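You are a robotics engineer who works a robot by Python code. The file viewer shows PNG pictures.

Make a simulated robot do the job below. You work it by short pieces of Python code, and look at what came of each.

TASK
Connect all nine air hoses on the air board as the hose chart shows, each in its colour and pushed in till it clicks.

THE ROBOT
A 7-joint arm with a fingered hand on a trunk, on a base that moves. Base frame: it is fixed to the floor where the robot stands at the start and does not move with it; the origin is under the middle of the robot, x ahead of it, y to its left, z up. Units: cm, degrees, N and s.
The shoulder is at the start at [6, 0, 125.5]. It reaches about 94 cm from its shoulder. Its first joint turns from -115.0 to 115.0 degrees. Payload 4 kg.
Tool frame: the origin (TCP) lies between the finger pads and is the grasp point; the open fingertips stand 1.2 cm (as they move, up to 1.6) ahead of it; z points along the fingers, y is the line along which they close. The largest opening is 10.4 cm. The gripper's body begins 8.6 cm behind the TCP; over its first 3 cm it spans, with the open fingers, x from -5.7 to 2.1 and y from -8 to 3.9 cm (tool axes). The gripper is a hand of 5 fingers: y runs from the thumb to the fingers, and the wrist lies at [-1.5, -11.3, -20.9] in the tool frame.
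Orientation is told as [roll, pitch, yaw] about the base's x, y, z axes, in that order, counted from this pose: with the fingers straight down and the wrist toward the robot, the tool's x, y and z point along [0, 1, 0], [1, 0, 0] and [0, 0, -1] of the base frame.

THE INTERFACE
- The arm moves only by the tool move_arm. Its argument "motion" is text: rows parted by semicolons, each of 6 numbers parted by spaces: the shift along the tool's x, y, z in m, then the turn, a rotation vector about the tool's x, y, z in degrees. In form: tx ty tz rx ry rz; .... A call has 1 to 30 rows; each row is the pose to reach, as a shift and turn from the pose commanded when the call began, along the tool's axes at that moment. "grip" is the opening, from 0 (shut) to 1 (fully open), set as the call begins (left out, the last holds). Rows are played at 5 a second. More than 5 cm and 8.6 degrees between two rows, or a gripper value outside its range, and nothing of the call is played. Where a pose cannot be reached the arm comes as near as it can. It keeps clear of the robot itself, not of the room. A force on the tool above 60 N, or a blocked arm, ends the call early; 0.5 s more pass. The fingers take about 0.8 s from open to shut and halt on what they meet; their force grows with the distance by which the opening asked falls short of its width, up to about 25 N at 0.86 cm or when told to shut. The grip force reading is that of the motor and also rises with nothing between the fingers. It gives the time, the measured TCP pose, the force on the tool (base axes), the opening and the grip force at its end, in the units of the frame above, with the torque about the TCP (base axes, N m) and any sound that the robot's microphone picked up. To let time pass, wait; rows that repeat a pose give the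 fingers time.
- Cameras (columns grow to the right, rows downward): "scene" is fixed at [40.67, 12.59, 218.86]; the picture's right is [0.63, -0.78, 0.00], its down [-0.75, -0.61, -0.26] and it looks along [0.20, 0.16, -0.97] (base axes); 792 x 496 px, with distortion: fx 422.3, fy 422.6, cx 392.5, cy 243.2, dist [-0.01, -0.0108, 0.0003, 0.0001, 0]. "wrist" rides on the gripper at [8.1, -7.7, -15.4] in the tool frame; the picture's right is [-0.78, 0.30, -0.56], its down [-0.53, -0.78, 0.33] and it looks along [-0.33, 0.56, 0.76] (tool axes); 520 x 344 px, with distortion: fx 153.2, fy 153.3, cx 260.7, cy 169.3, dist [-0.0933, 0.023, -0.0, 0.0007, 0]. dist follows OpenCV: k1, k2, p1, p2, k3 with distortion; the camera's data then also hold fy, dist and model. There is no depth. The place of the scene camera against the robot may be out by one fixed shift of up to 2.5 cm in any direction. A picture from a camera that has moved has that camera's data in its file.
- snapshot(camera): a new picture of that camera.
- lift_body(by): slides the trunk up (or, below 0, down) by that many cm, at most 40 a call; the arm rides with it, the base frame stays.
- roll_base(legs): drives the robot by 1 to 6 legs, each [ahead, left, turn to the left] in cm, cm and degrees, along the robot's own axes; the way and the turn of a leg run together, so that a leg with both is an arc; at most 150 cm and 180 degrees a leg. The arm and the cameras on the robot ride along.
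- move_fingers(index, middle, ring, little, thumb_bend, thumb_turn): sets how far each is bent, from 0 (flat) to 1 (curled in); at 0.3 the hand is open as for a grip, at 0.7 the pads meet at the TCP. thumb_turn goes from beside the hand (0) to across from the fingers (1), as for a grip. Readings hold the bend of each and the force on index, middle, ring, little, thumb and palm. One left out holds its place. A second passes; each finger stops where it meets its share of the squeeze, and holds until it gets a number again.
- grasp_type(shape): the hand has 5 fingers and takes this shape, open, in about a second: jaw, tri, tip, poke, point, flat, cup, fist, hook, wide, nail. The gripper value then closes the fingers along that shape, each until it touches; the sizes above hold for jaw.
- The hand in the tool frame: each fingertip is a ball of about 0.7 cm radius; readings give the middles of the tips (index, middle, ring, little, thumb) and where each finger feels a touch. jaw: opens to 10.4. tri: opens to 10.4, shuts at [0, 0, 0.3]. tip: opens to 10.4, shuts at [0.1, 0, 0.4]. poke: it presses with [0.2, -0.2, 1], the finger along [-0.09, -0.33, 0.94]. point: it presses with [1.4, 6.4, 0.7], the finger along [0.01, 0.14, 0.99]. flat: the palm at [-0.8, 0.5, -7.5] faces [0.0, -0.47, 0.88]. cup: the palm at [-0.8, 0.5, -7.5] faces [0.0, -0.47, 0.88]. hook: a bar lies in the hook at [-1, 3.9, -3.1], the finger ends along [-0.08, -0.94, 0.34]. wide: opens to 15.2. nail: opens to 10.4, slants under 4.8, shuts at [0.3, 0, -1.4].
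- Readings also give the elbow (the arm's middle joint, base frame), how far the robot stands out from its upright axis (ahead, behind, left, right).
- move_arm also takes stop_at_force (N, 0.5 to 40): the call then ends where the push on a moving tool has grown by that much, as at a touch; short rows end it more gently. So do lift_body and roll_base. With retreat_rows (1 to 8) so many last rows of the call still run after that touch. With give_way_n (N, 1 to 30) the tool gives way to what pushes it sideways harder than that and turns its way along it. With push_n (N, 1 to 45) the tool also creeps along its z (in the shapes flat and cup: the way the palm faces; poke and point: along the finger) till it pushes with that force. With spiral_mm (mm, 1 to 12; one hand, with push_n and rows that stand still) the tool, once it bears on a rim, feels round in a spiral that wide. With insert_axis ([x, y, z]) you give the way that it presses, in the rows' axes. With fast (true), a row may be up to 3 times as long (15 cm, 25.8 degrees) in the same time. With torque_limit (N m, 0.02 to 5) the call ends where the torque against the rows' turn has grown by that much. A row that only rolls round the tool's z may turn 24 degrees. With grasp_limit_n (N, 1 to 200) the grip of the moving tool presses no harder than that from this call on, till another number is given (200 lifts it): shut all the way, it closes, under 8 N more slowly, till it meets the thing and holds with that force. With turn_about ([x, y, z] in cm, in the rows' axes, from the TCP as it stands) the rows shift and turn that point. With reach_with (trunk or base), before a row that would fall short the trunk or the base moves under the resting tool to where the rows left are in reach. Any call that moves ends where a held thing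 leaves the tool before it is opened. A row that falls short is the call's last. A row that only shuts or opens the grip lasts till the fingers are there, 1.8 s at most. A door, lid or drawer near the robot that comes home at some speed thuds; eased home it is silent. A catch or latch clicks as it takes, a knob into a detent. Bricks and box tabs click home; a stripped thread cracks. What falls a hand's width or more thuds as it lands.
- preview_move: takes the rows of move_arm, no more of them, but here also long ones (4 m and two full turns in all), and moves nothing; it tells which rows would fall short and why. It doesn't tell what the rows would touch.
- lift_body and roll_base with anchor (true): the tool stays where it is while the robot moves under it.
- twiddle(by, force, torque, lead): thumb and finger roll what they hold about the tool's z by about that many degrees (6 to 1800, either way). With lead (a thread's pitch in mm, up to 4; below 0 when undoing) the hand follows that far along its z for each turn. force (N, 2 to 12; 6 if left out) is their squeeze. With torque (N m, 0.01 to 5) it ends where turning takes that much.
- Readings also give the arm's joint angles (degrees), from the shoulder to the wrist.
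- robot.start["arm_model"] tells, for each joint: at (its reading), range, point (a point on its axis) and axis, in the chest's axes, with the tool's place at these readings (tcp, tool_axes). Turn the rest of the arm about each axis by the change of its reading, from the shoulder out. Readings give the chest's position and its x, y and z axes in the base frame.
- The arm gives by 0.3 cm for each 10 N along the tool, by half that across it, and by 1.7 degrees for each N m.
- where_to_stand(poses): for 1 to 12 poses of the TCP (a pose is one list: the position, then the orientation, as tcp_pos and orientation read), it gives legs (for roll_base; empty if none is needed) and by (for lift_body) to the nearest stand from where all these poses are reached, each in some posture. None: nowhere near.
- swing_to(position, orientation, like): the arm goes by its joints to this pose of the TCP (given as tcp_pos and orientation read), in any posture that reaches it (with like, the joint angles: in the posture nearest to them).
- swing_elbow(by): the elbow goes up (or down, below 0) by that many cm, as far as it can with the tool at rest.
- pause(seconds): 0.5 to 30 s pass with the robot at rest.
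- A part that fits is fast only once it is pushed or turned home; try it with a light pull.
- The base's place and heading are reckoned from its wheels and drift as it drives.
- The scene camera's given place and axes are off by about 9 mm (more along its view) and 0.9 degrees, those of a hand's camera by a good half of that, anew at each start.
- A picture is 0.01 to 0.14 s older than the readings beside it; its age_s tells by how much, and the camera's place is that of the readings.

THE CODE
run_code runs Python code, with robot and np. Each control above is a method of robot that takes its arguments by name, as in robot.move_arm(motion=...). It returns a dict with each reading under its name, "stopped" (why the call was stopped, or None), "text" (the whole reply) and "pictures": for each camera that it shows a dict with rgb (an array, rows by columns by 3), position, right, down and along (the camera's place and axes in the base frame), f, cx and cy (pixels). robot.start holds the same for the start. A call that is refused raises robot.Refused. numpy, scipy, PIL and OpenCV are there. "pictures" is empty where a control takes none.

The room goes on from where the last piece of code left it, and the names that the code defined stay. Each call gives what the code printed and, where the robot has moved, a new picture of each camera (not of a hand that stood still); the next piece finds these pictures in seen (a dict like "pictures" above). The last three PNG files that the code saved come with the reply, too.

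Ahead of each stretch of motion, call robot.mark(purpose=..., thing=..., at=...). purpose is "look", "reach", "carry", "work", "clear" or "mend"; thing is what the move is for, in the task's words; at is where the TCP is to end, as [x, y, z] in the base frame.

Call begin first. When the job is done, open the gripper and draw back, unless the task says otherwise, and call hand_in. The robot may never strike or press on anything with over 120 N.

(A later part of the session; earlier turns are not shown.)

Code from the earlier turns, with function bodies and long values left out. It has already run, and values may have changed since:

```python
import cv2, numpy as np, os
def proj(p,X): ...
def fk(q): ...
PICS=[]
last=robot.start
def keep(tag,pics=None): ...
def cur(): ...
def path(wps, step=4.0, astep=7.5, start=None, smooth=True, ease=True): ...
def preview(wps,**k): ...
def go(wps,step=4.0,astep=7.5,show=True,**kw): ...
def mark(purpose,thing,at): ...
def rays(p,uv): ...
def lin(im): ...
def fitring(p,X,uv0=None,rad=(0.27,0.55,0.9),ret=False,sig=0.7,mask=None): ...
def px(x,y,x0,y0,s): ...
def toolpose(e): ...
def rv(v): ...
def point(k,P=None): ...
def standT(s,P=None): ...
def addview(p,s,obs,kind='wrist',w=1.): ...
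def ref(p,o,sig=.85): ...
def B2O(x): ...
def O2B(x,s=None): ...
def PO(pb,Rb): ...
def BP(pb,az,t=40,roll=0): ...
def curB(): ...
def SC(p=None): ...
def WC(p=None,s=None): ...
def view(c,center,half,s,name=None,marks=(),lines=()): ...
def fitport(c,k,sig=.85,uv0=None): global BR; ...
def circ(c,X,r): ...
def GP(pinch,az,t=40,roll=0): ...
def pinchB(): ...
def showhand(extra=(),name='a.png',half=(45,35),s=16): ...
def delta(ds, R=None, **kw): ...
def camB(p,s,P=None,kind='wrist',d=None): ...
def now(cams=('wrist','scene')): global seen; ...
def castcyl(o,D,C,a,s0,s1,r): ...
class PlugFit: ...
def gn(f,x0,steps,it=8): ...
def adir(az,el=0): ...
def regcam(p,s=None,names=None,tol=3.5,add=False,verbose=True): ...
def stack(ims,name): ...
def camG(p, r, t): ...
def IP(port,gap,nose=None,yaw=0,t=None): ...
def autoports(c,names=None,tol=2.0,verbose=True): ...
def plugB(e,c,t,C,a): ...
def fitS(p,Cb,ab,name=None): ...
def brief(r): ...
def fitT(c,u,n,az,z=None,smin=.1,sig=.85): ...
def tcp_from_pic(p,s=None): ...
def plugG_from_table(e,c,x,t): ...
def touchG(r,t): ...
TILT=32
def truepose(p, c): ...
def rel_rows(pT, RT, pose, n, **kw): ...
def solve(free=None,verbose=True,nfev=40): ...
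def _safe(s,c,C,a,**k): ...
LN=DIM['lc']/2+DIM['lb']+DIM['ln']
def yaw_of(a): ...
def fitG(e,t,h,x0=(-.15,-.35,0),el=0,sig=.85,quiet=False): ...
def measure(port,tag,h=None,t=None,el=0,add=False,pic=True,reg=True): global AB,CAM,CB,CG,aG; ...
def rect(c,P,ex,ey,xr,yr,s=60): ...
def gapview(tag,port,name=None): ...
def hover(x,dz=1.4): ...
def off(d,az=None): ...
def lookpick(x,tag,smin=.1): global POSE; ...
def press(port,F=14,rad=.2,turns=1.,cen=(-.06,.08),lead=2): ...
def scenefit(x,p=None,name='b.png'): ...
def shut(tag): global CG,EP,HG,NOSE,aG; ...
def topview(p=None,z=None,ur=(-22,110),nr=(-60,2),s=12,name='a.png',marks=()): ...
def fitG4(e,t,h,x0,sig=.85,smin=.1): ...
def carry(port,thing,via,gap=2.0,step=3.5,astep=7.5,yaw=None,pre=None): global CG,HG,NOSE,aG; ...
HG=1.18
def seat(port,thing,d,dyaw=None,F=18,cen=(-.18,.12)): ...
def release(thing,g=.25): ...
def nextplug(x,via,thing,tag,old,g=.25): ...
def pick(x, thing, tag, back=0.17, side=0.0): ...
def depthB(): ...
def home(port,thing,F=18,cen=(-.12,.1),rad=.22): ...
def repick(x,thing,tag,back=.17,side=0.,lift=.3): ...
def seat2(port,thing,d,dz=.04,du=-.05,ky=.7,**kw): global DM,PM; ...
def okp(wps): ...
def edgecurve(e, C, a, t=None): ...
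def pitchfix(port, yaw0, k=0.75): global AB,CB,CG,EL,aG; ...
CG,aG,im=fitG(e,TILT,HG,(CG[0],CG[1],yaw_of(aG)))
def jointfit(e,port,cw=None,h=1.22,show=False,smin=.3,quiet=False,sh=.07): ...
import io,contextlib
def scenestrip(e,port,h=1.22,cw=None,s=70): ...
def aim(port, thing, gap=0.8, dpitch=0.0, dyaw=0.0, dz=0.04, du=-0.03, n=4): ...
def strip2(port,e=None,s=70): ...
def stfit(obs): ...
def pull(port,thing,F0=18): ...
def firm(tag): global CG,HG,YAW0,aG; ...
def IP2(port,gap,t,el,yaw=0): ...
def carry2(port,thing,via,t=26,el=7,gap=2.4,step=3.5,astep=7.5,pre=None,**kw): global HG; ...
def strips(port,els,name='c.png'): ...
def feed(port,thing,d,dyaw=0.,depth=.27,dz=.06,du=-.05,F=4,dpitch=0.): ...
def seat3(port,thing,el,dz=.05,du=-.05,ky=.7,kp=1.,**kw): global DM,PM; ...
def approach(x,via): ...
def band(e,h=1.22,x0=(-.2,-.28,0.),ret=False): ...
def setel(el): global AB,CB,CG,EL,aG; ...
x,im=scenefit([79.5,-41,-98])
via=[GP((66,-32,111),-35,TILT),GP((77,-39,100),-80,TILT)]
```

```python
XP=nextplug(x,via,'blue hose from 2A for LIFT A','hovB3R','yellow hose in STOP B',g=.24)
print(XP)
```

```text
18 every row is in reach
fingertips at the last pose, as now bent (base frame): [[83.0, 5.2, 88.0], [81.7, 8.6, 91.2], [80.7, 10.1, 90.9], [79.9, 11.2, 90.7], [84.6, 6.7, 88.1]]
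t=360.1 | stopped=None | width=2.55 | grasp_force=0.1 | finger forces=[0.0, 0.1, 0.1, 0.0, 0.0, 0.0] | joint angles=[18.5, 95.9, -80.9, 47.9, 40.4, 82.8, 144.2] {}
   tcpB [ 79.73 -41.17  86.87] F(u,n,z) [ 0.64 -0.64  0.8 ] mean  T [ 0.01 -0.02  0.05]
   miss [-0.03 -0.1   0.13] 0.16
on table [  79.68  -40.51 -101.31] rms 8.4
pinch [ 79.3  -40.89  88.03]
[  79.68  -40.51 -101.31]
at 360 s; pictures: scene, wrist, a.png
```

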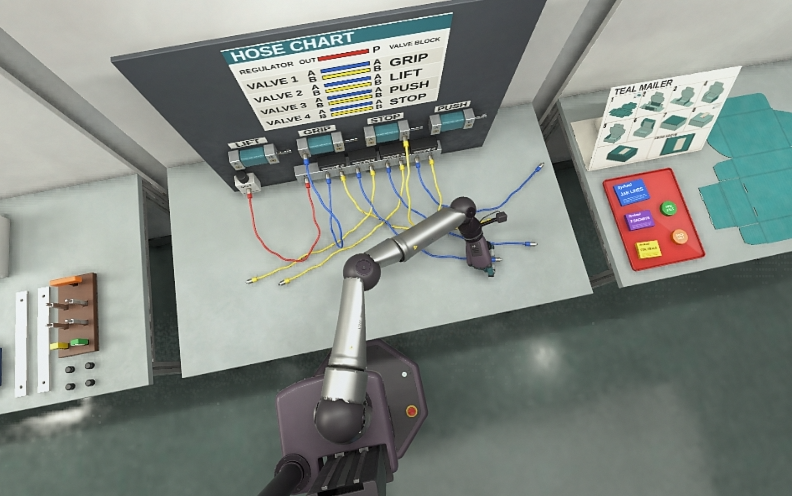

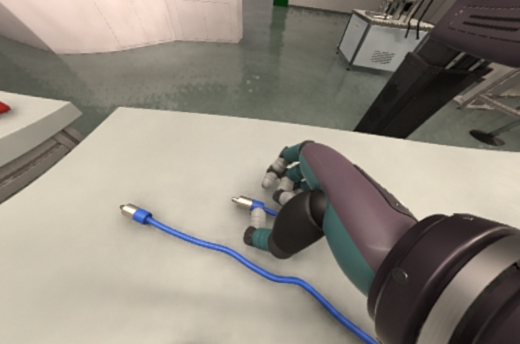

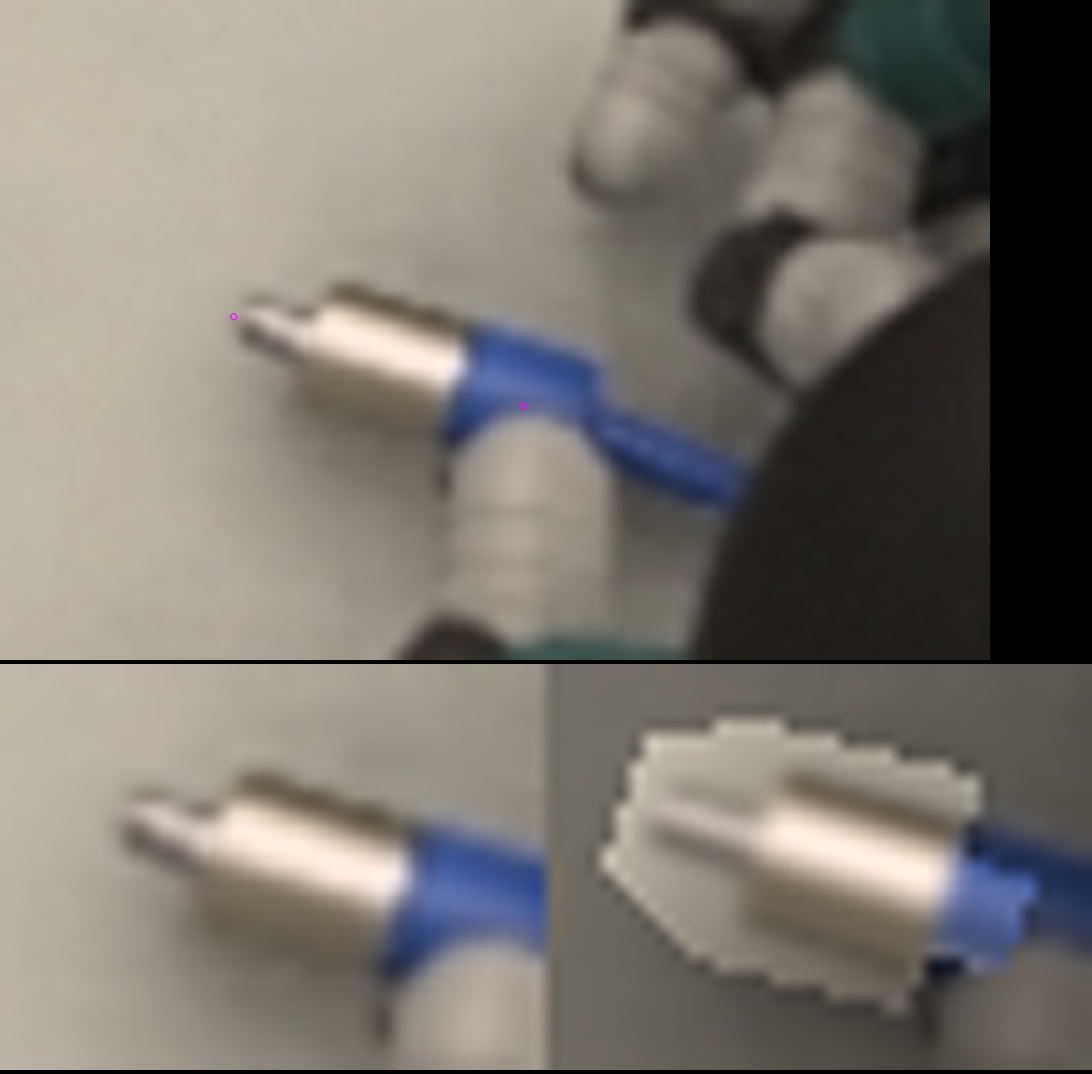

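```python
print(O2B(np.array(last['elbow'])))
def measure(port,tag,h=None,t=None,el=0,add=False,pic=True,reg=True):
    global CG,aG,CB,AB,CAM
    h=HG if h is None else h
    now();e=keep(tag);c=regcam(seen['wrist'],tol=5,add=add) if reg else WC();CAM=c
    CG=np.array([CG[0],CG[1],h]);setel(el);N=CB+LN*AB;d=point(port)-N;print('port-nose',d)
    if pic:
        P=point(port);l=np.cross(AB,c['position']-CB);l/=np.linalg.norm(l)
        v1=view(c,(242,190),(42,24),12,None,marks=list(proj(c,[P,N]+[CB+k*AB+s*l for k in (.68,2.26) for s in (-.65,.65)])),lines=[proj(c,[P,P-[0,1.,0]]),proj(c,[P-[0,5,0],P-[0,6,0]])])
        stack([v1],'a.png')
    return d
if pick(XP,'blue hose from 2A for LIFT A','gripB3R'):
    YAW0=yaw_of(aG)
    d=carry2('LA','blue hose from 2A for LIFT A',[BP((70,-37,101),-75,TILT),BP((48,-29,115),-25,TILT),BP((24,-22,116),8,TILT),BP((11.5,-17,110.5),4,30)],t=27.5,el=5,grasp_limit_n=25)
    if d is not None: strips('LA',(0,5,10))
print(O2B(np.array(last['elbow'])))
```

```text
[ 38.46 -41.67 110.3 ]
corr [ 0.22  0.42 -1.26  0.03  0.06  0.71]
t=361.8 | stopped=None | width=2.5 | grasp_force=0.0 | finger forces=[2.1, 0.1, 0.1, 0.0, 2.4, 0.0] | joint angles=[19.6, 97.2, -80.3, 45.1, 40.3, 82.8, 145.6] {'touch': [[-0.3, 2.02, -0.84], None, None, None, [-0.18, -2.16, -0.81]]}
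   tcpB [ 79.96 -40.88  85.5 ] F(u,n,z) [-1.18  0.98  5.  ] mean [-0.51  0.41  5.24] T [ 0.03 -0.02 -0.01]
t=363.1 | stopped=None | width=0.95 | grasp_force=5.1 | finger forces=[5.4, 0.0, 0.3, 0.0, 6.0, 0.0] | joint angles=[19.5, 97.2, -80.2, 45.4, 40.3, 82.7, 145.5] {'touch': [[0.23, 0.5, -1.25], None, None, None, [0.19, -0.91, -1.41]]}
   tcpB [ 79.99 -40.83  85.31] F(u,n,z) [0.06 0.56 1.2 ] mean [-0.01  0.13  2.93] T [0.01 0.02 0.  ]
touchG [-0.21 -0.53  1.24] [0.33, 1.01, -1.43] [0.28, -1.4, -1.56]
h 1.2900000000000063 1.2495935066885129
in hand C [-0.32 -0.29  1.25] yaw -0.3 nose [-0.31  2.94  1.25] rms 6.6
28 every row is in reach
fingertips at the last pose, as now bent (base frame): [[49.4, 73.0, 109.6], [46.7, 71.7, 112.2], [45.3, 70.5, 112.2], [44.4, 69.5, 112.1], [47.5, 74.3, 109.8]]
t=369.3 | stopped=None | width=0.62 | grasp_force=10.9 | finger forces=[11.6, 0.0, 0.0, 0.1, 11.3, 0.0] | joint angles=[-57.6, 73.9, -84.4, 57.1, 34.2, 71.9, 105.2] {'touch': [[0.34, 0.51, -1.21], None, None, None, [0.28, -0.85, -1.48]]}
   tcpB [  9.6  -10.37 108.19] F(u,n,z) [-0.15 -0.77 -1.1 ] mean  T [ 0.01 -0.    0.03]
   miss [-0.16 -0.31  0.05] 0.22
touchG [-0.17 -0.45  1.3 ]
LA [-1.21  0.09] 4.2 ok; LB [-0.8   0.28] 8.5 REJ; GB [3.15 0.31] 19.7 REJ; SA [ 0.4  -3.43] 5.2 REJ; PA [-0.74  0.47] 11.8 REJ; PB [0.52 1.25] 4.5 REJ; 
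   reg d [ 0.05 -0.09 -0.01 -0.05 -0.03 -0.03] rms 0.01 1
band [-0.27 -0.34  2.42] yaw 2.5 pitch -4.5 nose [  9.02  -7.46 109.08]
port-nose [0.55 2.84 0.3 ]
apparent turn since grip 2.7
band [-0.27 -0.34  2.42] yaw 2.5 pitch -4.5 nose [  9.02  -7.46 109.08]
band [-0.27 -0.3   2.42] yaw 4.7 pitch 0.6 nose [  8.89  -7.42 109.37]
band [-0.27 -0.26  2.42] yaw 6.9 pitch 5.8 nose [  8.77  -7.41 109.66]
[ -1.14 -56.33 123.78]
at 370 s; pictures: scene, wrist, b.png, a.png, c.png
```

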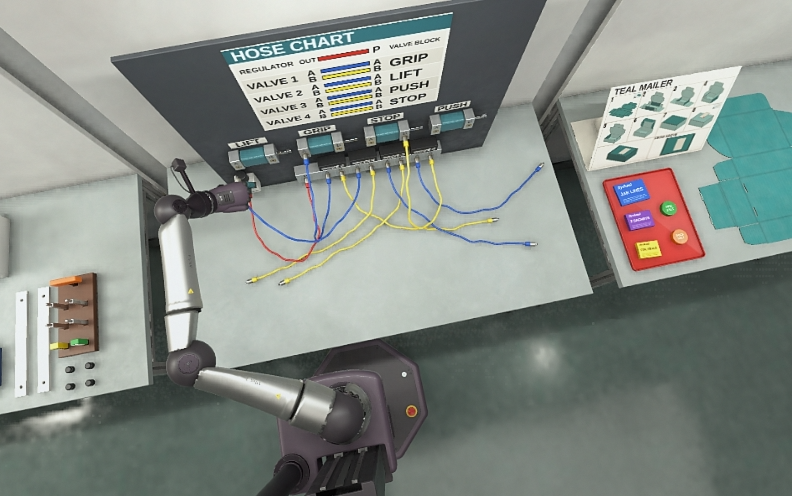

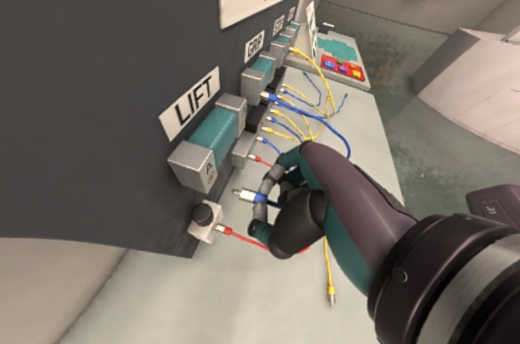

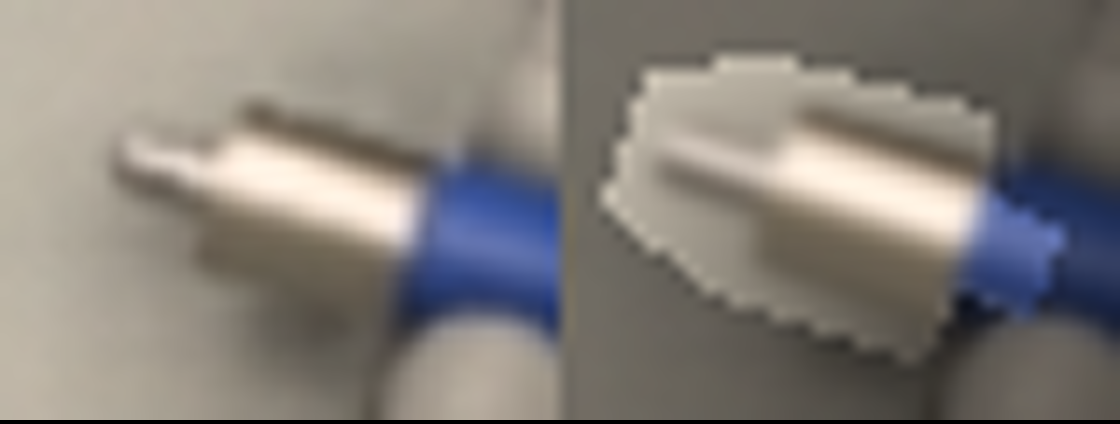

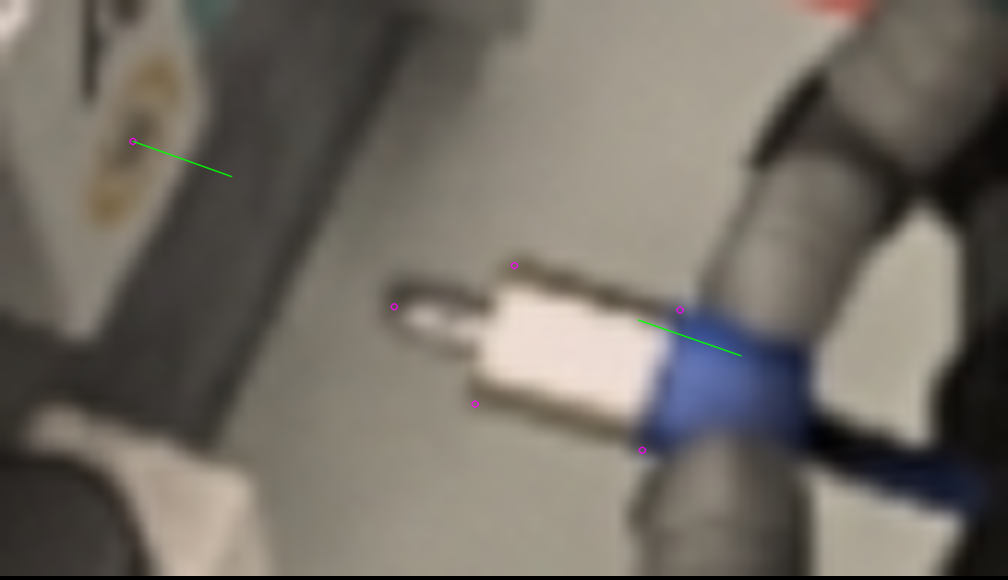

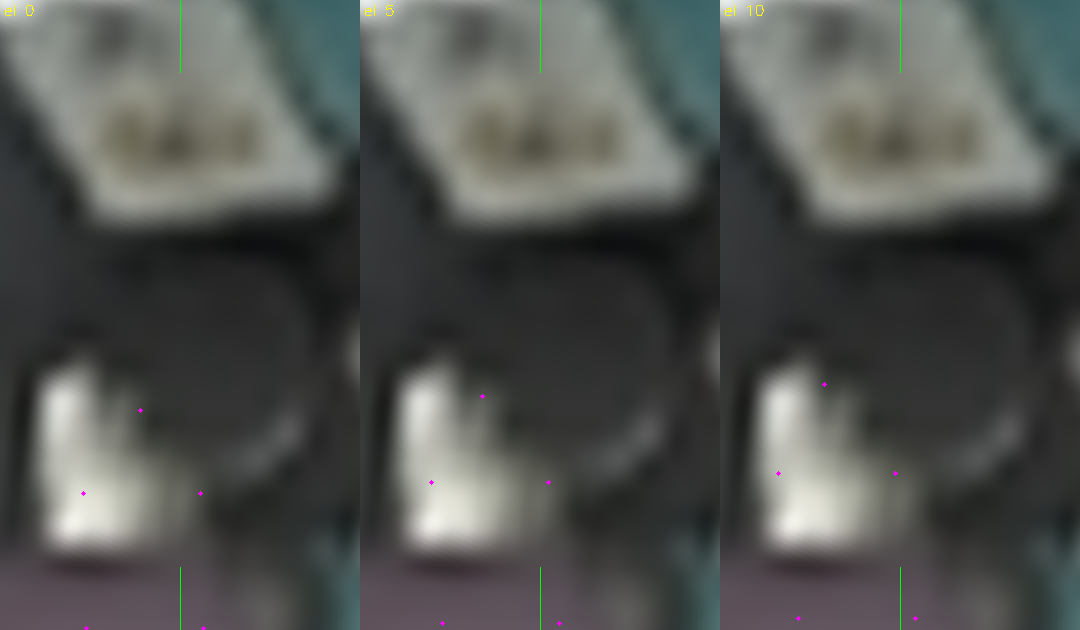

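```python
print(seat3('LA','blue hose from 2A for LIFT A',4.0,kp=.7,ky=.8))
```

```text
band [-0.27 -0.31  2.42] yaw 4.2 pitch -0.4 nose [  8.92  -7.43 109.31]
d [0.65 2.81 0.07] tilt 27.5 dpitch 0.3
t=372.4 | stopped=stopped in row 7: the force on the tool changed by as much as was aske | width=0.6 | grasp_force=22.9 | finger forces=[20.0, 0.0, 0.0, 0.0, 20.3, 0.0] | joint angles=[-50.1, 75.6, -83.8, 44.9, 33.8, 77.8, 110.3] {'touch': [[0.39, 0.46, -1.08], None, None, None, [0.33, -0.79, -1.29]]}
   tcpB [  9.82  -7.26 108.16] F(u,n,z) [-0.75  0.93 -1.  ] mean  T [-0.01 -0.02  0.04]
depth 0.31 Fn -0.9 net 0.31
t=375.1 | stopped=None | width=0.61 | grasp_force=24.9 | finger forces=[24.0, 0.0, 0.1, 0.1, 21.6, 0.0] | joint angles=[-46.9, 76.1, -83.1, 39.6, 33.7, 79.9, 111.7] {'touch': [[0.25, 0.46, -1.09], None, None, None, [0.2, -0.85, -1.32]], 'heard': 'snap'}
   tcpB [  9.88  -6.31 108.32] F(u,n,z) [  1.71 -13.91  -1.8 ] mean  T [ 0.16 -0.01  0.01]
[0.28, 1.04, -1.26] [0.01, -1.2, -1.59]
t=376.2 | stopped=None | width=0.54 | grasp_force=25.0 | finger forces=[22.0, 0.1, 0.0, 0.1, 22.0, 0.1] | joint angles=[-48.6, 75.7, -83.2, 42.5, 33.4, 78.5, 110.9] {'touch': [[0.45, 0.54, -1.08], None, None, None, [0.38, -0.86, -1.34]]}
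   tcpB [  9.82  -6.49 108.14] F(u,n,z) [-0.1   5.06  0.1 ] mean  T [-0.06 -0.01  0.07]
PULL 5.0596903818296015
True
at 376 s; pictures: scene, wrist, a.png, c.png
```

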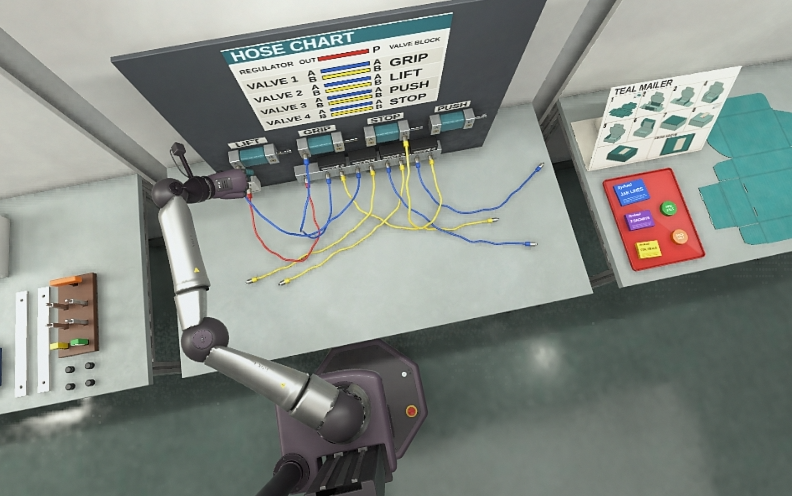

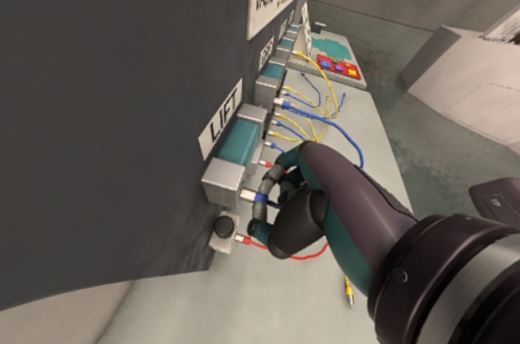

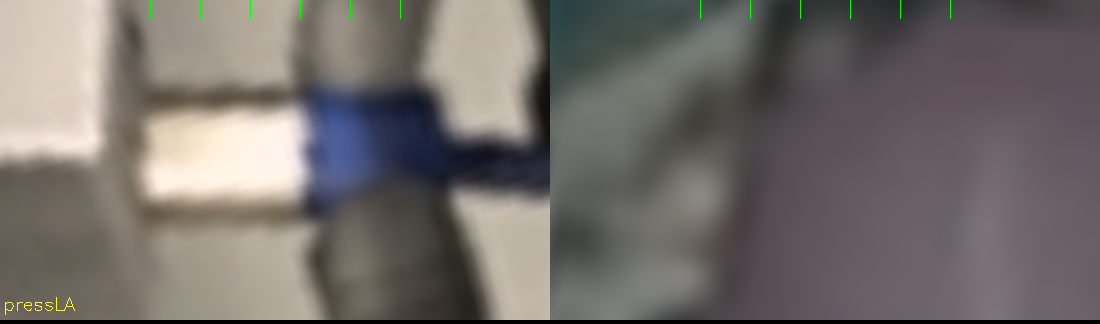

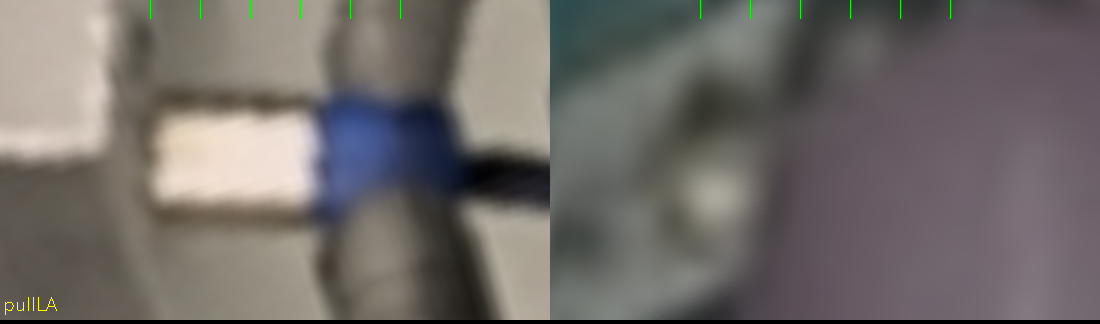

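```python
topview(name='b.png')
x,im=scenefit([3.4,-32.2,97]);print(x)
via=[GP((5.5,-28,109),45,TILT),GP((3.5,-32,98),85,TILT)]
XP=nextplug(x,via,'yellow hose from 2B for LIFT B','hovY2L','blue hose in LIFT A',g=.24)
print(XP,O2B(np.array(last['elbow'])))
```

```text
scene fit [  3.73 -32.37  96.88] rms 10.3
[  3.73 -32.37  96.88]
18 every row is in reach
fingertips at the last pose, as now bent (base frame): [[30.6, 61.1, 88.2], [33.0, 58.3, 91.4], [34.4, 57.2, 91.1], [35.4, 56.4, 90.9], [29.6, 59.2, 88.3]]
t=381.6 | stopped=None | width=2.56 | grasp_force=0.0 | finger forces=[0.0, 0.1, 0.1, 0.0, 0.0, 0.0] | joint angles=[-15.7, 47.0, 2.2, 119.5, -30.4, -35.0, 53.7] {}
   tcpB [  3.21 -32.31  86.83] F(u,n,z) [1.08 0.1  0.4 ] mean  T [-0.01  0.02  0.01]
   miss [-0.07 -0.11  0.09] 0.51
on table [  3.92 -32.3   98.42] rms 9.5
pinch [  3.67 -32.44  87.99]
[  3.92 -32.3   98.42] [ 20.18 -49.81 137.76]
at 382 s; pictures: scene, wrist, b.png, a.png
```

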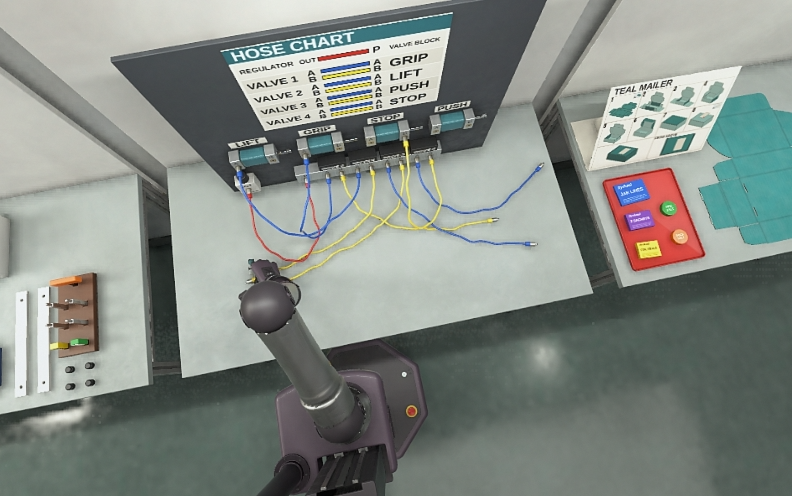

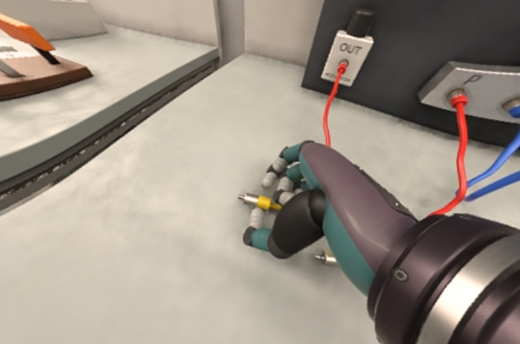

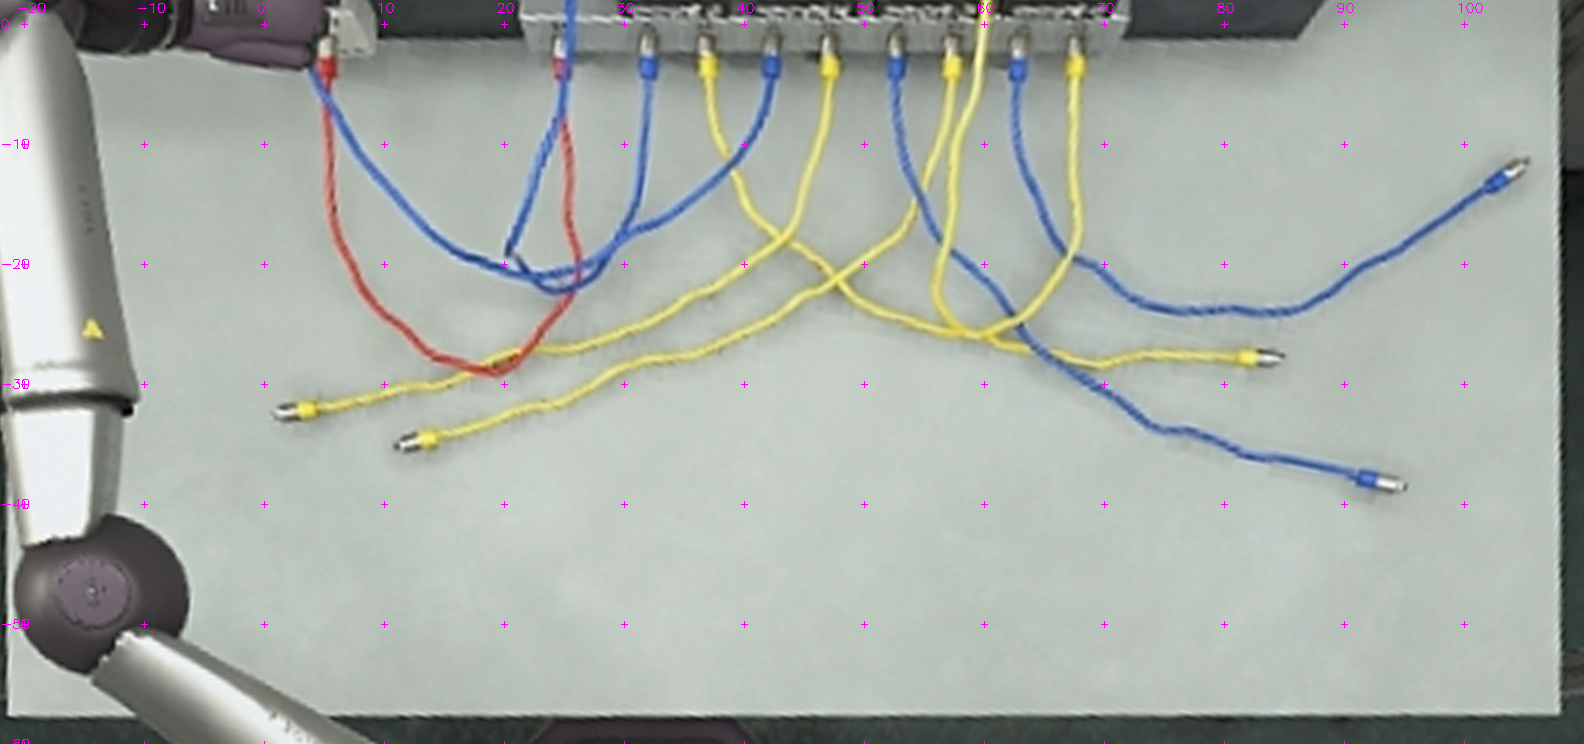

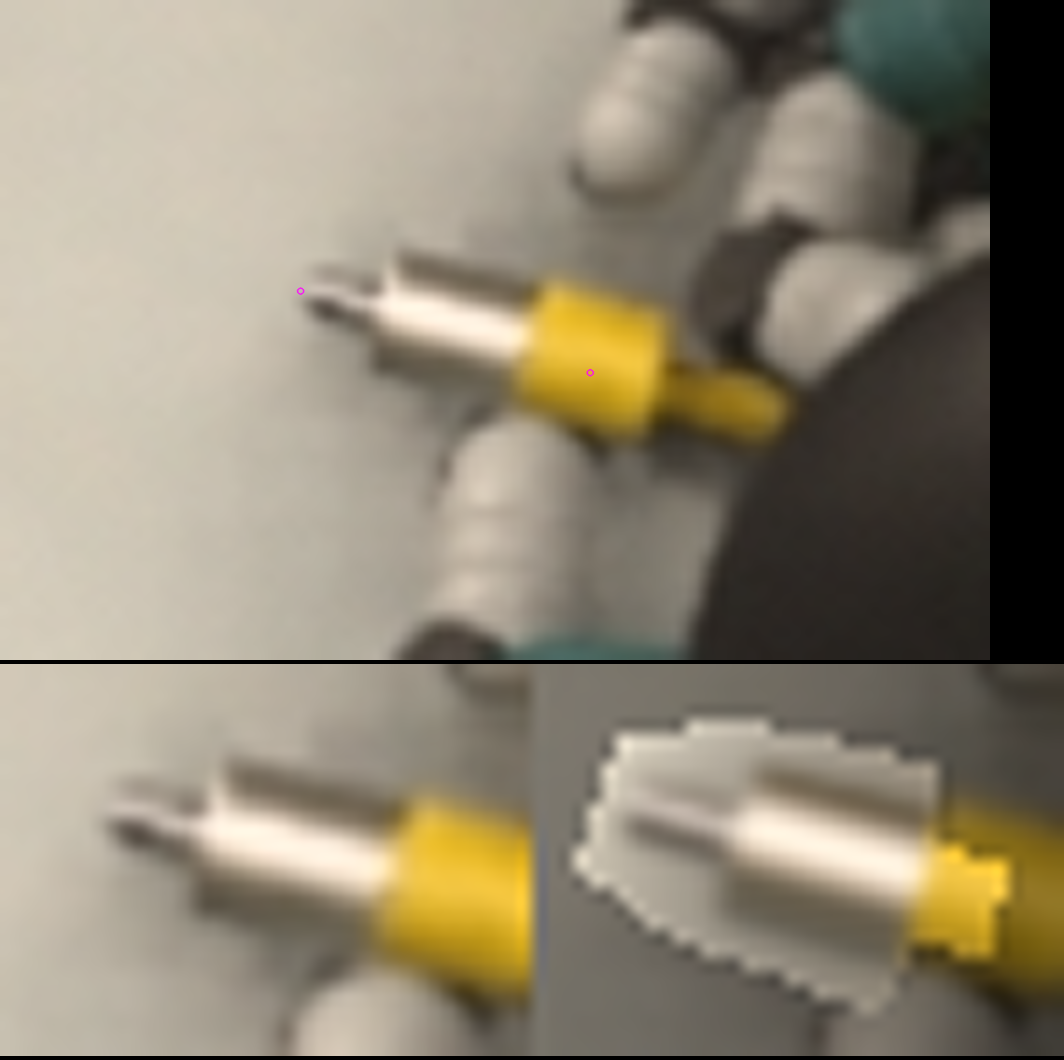

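```python
if pick(XP,'yellow hose from 2B for LIFT B','gripY2L'):
    YAW0=yaw_of(aG)
    d=carry2('LB','yellow hose from 2B for LIFT B',[BP((7,-40,94),95,TILT),BP((13,-36,107),55,TILT),BP((18,-20,111),10,31)],t=28,el=4,grasp_limit_n=25)
    if d is not None: strips('LB',(0,5,10))
print(O2B(np.array(last['elbow'])))
```

```text
corr [ 0.42  0.15 -1.22 -0.08 -0.4   1.83]
t=383.2 | stopped=None | width=2.57 | grasp_force=0.1 | finger forces=[1.1, 0.0, 0.0, 0.0, 2.1, 0.0] | joint angles=[-14.6, 49.4, 2.3, 117.9, -32.9, -35.4, 53.1] {'touch': [[-0.31, 2.32, -0.89], None, None, None, [-0.17, -2.34, -0.74]]}
   tcpB [  3.72 -31.95  85.41] F(u,n,z) [ 0.04 -1.    5.5 ] mean [ 0.08 -0.85  6.  ] T [-0.01 -0.12  0.  ]
t=384.4 | stopped=None | width=0.91 | grasp_force=5.1 | finger forces=[6.3, 0.0, 0.0, 0.0, 5.4, 0.0] | joint angles=[-14.5, 49.4, 2.3, 117.9, -33.0, -35.4, 53.2] {'touch': [[0.19, 0.57, -1.28], None, None, None, [0.32, -0.86, -1.34]]}
   tcpB [  3.7  -31.93  85.38] F(u,n,z) [-1.03 -0.32  2.4 ] mean [-0.32 -0.16  2.93] T [ 0.01 -0.02  0.03]
touchG [-0.15 -0.48  1.25] [0.28, 0.95, -1.41] [0.27, -1.37, -1.61]
h 1.220000000000013 1.2180362091721992
in hand C [-0.3  -0.26  1.22] yaw 2.5 nose [-0.44  2.96  1.22] rms 7.7
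19 every row is in reach
fingertips at the last pose, as now bent (base frame): [[57.3, 66.7, 109.4], [54.5, 65.5, 112.1], [53.1, 64.3, 111.9], [52.3, 63.4, 112.0], [55.3, 68.1, 109.6]]
t=389.5 | stopped=None | width=0.6 | grasp_force=11.7 | finger forces=[10.8, 0.1, 0.1, 0.0, 11.2, 0.1] | joint angles=[-31.4, 44.7, -20.3, 69.3, 145.7, -60.3, -47.1] {'touch': [[0.4, 0.49, -1.23], None, None, None, [0.36, -0.85, -1.4]]}
   tcpB [ 19.67 -10.   108.03] F(u,n,z) [-0.87 -1.47 -0.3 ] mean  T [ 0.01 -0.02  0.  ]
   miss [ 0.11  0.07 -0.14] 0.24
touchG [-0.18 -0.37  1.32]
LB [-0.51 -0.08] 5.7 ok; GB [-1.89  0.69] 8.5 REJ; SA [-0.92  0.03] 13.6 REJ; PA [0.28 0.52] 15.2 REJ; PB [-0.06  0.19] 8.3 REJ; 
   reg d [ 0.01 -0.04 -0.01 -0.03 -0.01 -0.01] rms 0.01 1
band [-0.21 -0.23 -0.17] yaw 0.0 pitch -4.2 nose [ 19.17  -7.17 109.08]
port-nose [0.18 2.55 0.3 ]
apparent turn since grip -2.7
band [-0.21 -0.23 -0.17] yaw 0.0 pitch -4.2 nose [ 19.17  -7.17 109.08]
band [-0.21 -0.19 -0.17] yaw 2.3 pitch 0.9 nose [ 19.04  -7.12 109.37]
band [-0.21 -0.15 -0.17] yaw 4.6 pitch 6.1 nose [ 18.91  -7.11 109.66]
[ 14.39 -53.47 139.01]
at 390 s; pictures: scene, wrist, b.png, a.png, c.png
```

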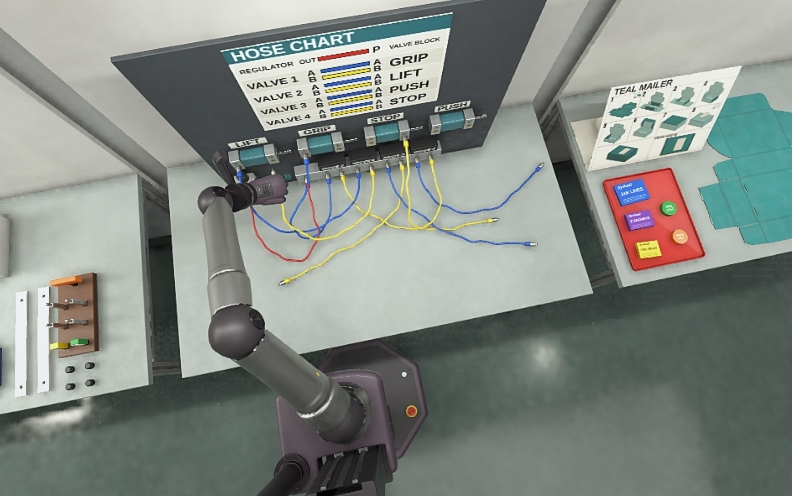

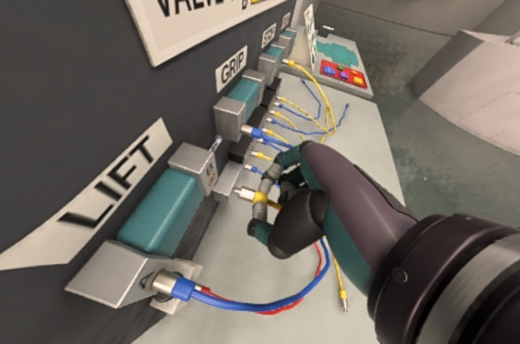

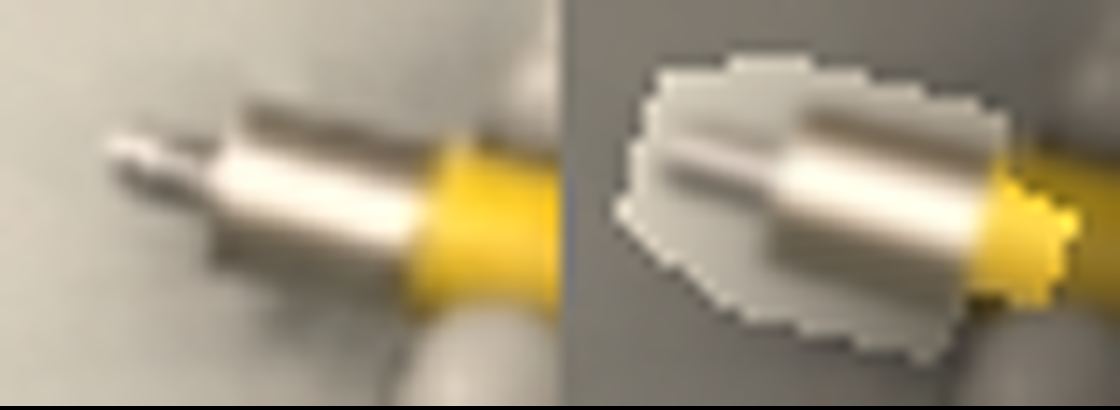

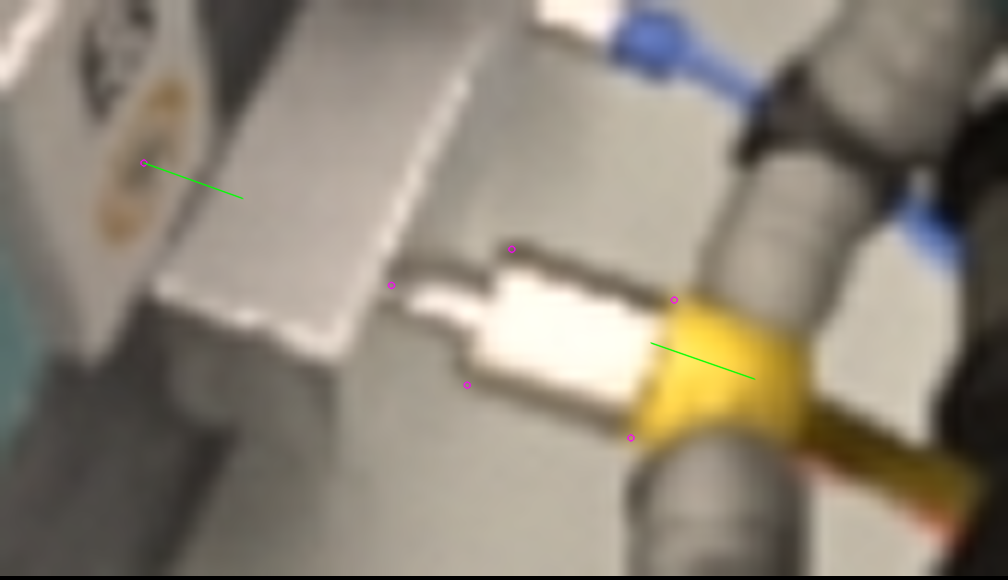

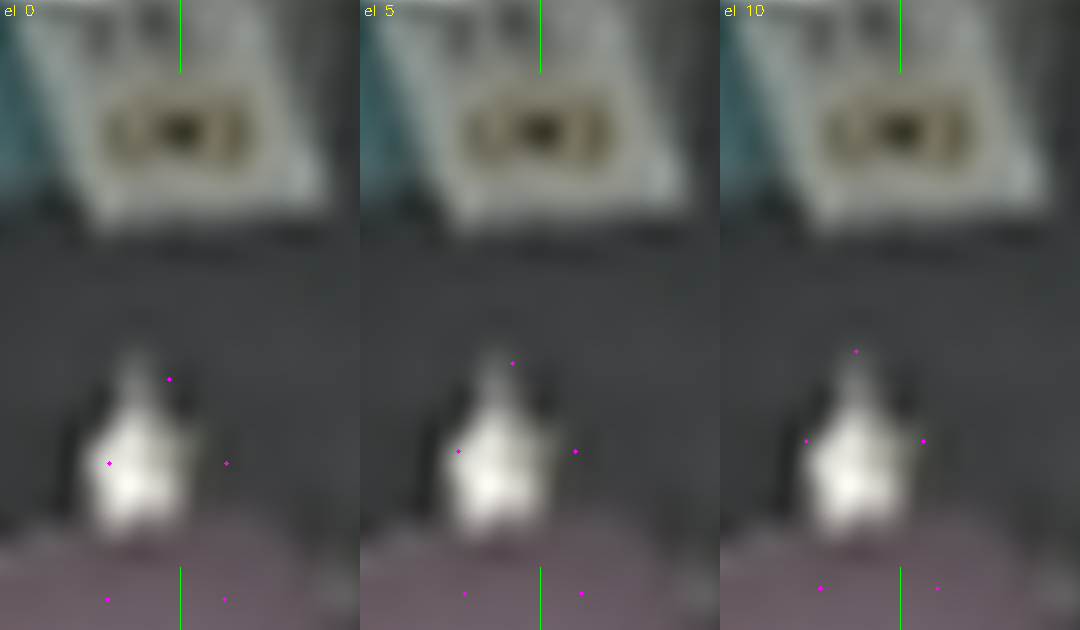

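```python
print(seat3('LB','yellow hose from 2B for LIFT B',8.5,kp=.7,ky=.7))
```

```text
band [-0.21 -0.16 -0.17] yaw 3.9 pitch 4.5 nose [ 18.95  -7.11 109.57]
d [ 0.4   2.49 -0.18] tilt 27.8 dpitch -3.2
t=391.5 | stopped=None | width=0.6 | grasp_force=15.1 | finger forces=[12.5, 0.1, 0.0, 0.1, 13.1, 0.0] | joint angles=[-23.9, 50.3, -10.9, 56.7, 142.7, -70.1, -49.5] {'touch': [[0.22, 0.49, -1.18], None, None, None, [0.28, -0.84, -1.3]]}
   tcpB [ 19.69  -7.49 108.03] F(u,n,z) [-0.59 -1.5  -0.3 ] mean  T [-0.01  0.   -0.01]
depth 0.11 Fn 1.5 net 0.06
CHECK entry
False
at 392 s; pictures: scene, wrist, a.png
```

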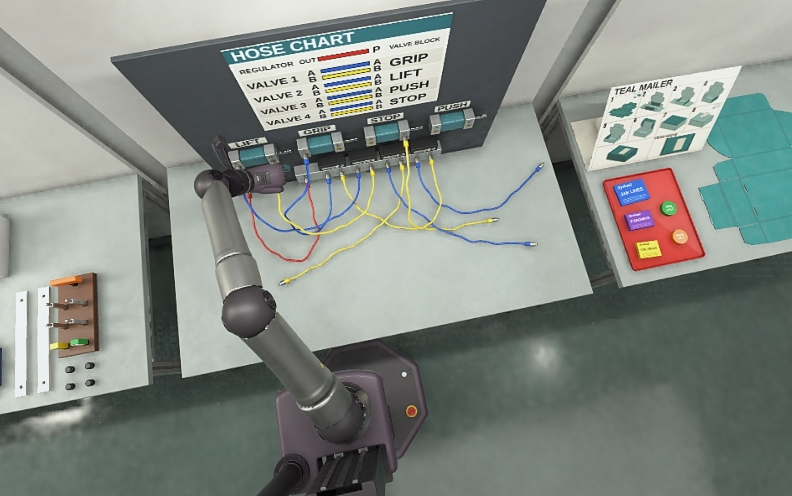

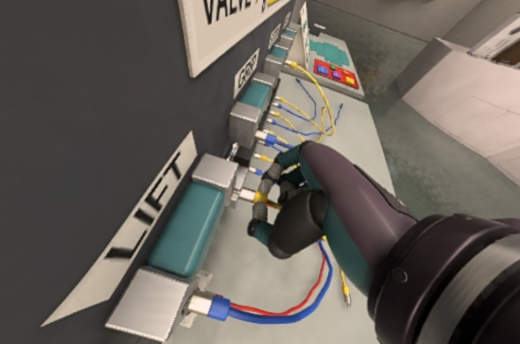

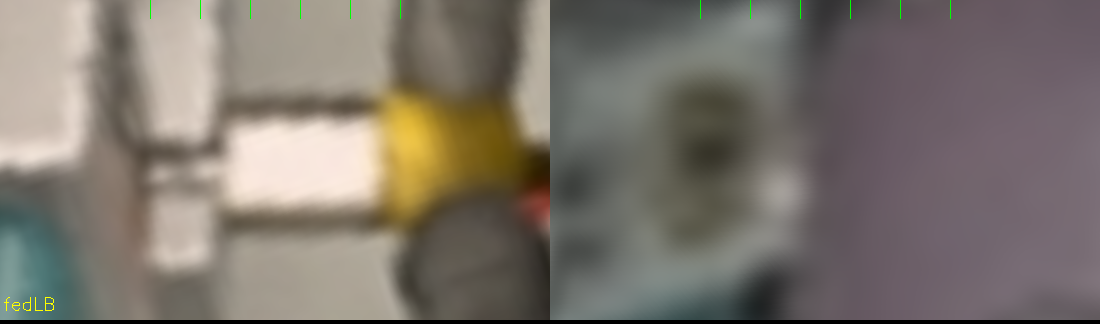

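```python
def more(port,thing,L=.3):
    mark('work',thing,B2O(curB()[0]+[0,L,0]));n0=curB()[0][1]
    r=delta([(0,L*.5,0.02),(0,L,0.04)],stop_at_force=4)
    print('moved',curB()[0][1]-n0);now();keep('fed'+port);gapview('fed'+port,port,'a.png');return r
r=more('LB','yellow hose from 2B for LIFT B')
```

```text
t=392.5 | stopped=None | width=0.6 | grasp_force=25.0 | finger forces=[21.7, 0.1, 0.0, 0.1, 21.8, 0.1] | joint angles=[-23.7, 50.7, -10.8, 55.8, 142.8, -70.4, -49.8] {'touch': [[0.24, 0.52, -1.24], None, None, None, [0.4, -0.82, -1.19]]}
   tcpB [ 19.78  -7.31 108.19] F(u,n,z) [-0.73 -5.47 -1.7 ] mean  T [ 0.04  0.01 -0.01]
moved 0.1815403894166394
at 392 s; pictures: scene, wrist, a.png
```

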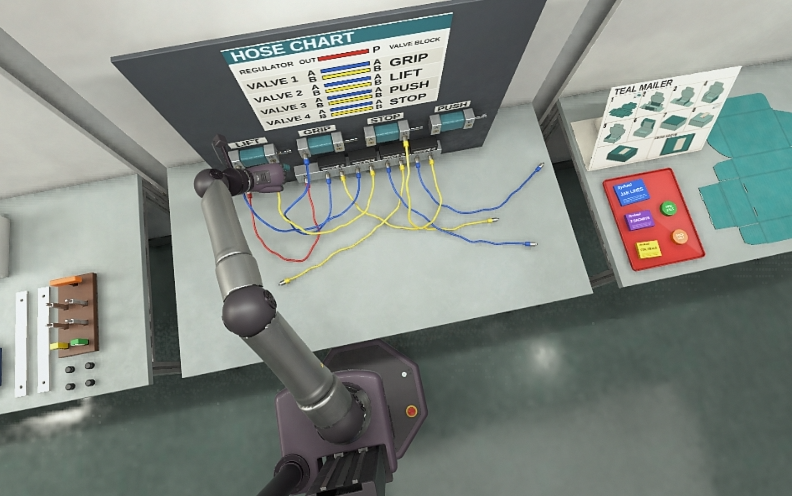

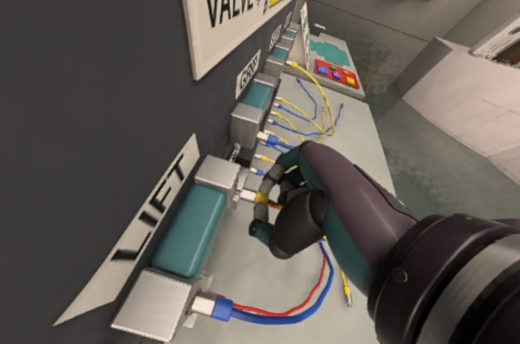

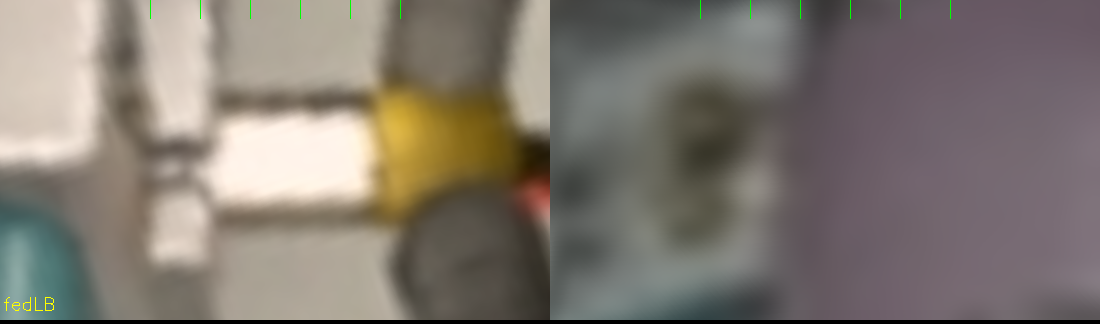

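```python
print(home('LB','yellow hose from 2B for LIFT B',cen=(-.08,.12)))
topview(name='b.png');
```

```text
t=395.1 | stopped=None | width=0.6 | grasp_force=25.4 | finger forces=[23.8, 0.0, 0.0, 0.1, 23.6, 0.0] | joint angles=[-22.9, 52.5, -10.2, 52.3, 142.9, -71.8, -50.9] {'touch': [[0.36, 0.49, -1.18], None, None, None, [0.2, -0.79, -1.37]], 'heard': 'snap'}
   tcpB [ 19.72  -6.35 108.34] F(u,n,z) [  0.89 -12.9   -1.5 ] mean  T [ 0.14 -0.03 -0.02]
[0.38, 0.87, -1.44] [0.04, -1.24, -1.64]
t=396.1 | stopped=None | width=0.51 | grasp_force=25.1 | finger forces=[20.9, 0.1, 0.0, 0.1, 23.2, 0.0] | joint angles=[-23.3, 51.2, -10.1, 54.7, 142.4, -70.8, -50.0] {'touch': [[0.26, 0.44, -1.21], None, None, None, [0.44, -0.81, -1.35]]}
   tcpB [ 19.64  -6.69 108.17] F(u,n,z) [-2.1   6.27 -1.3 ] mean  T [-0.05 -0.02  0.03]
PULL 6.270112378093403
True
at 396 s; pictures: scene, wrist, a.png, c.png, b.png
```

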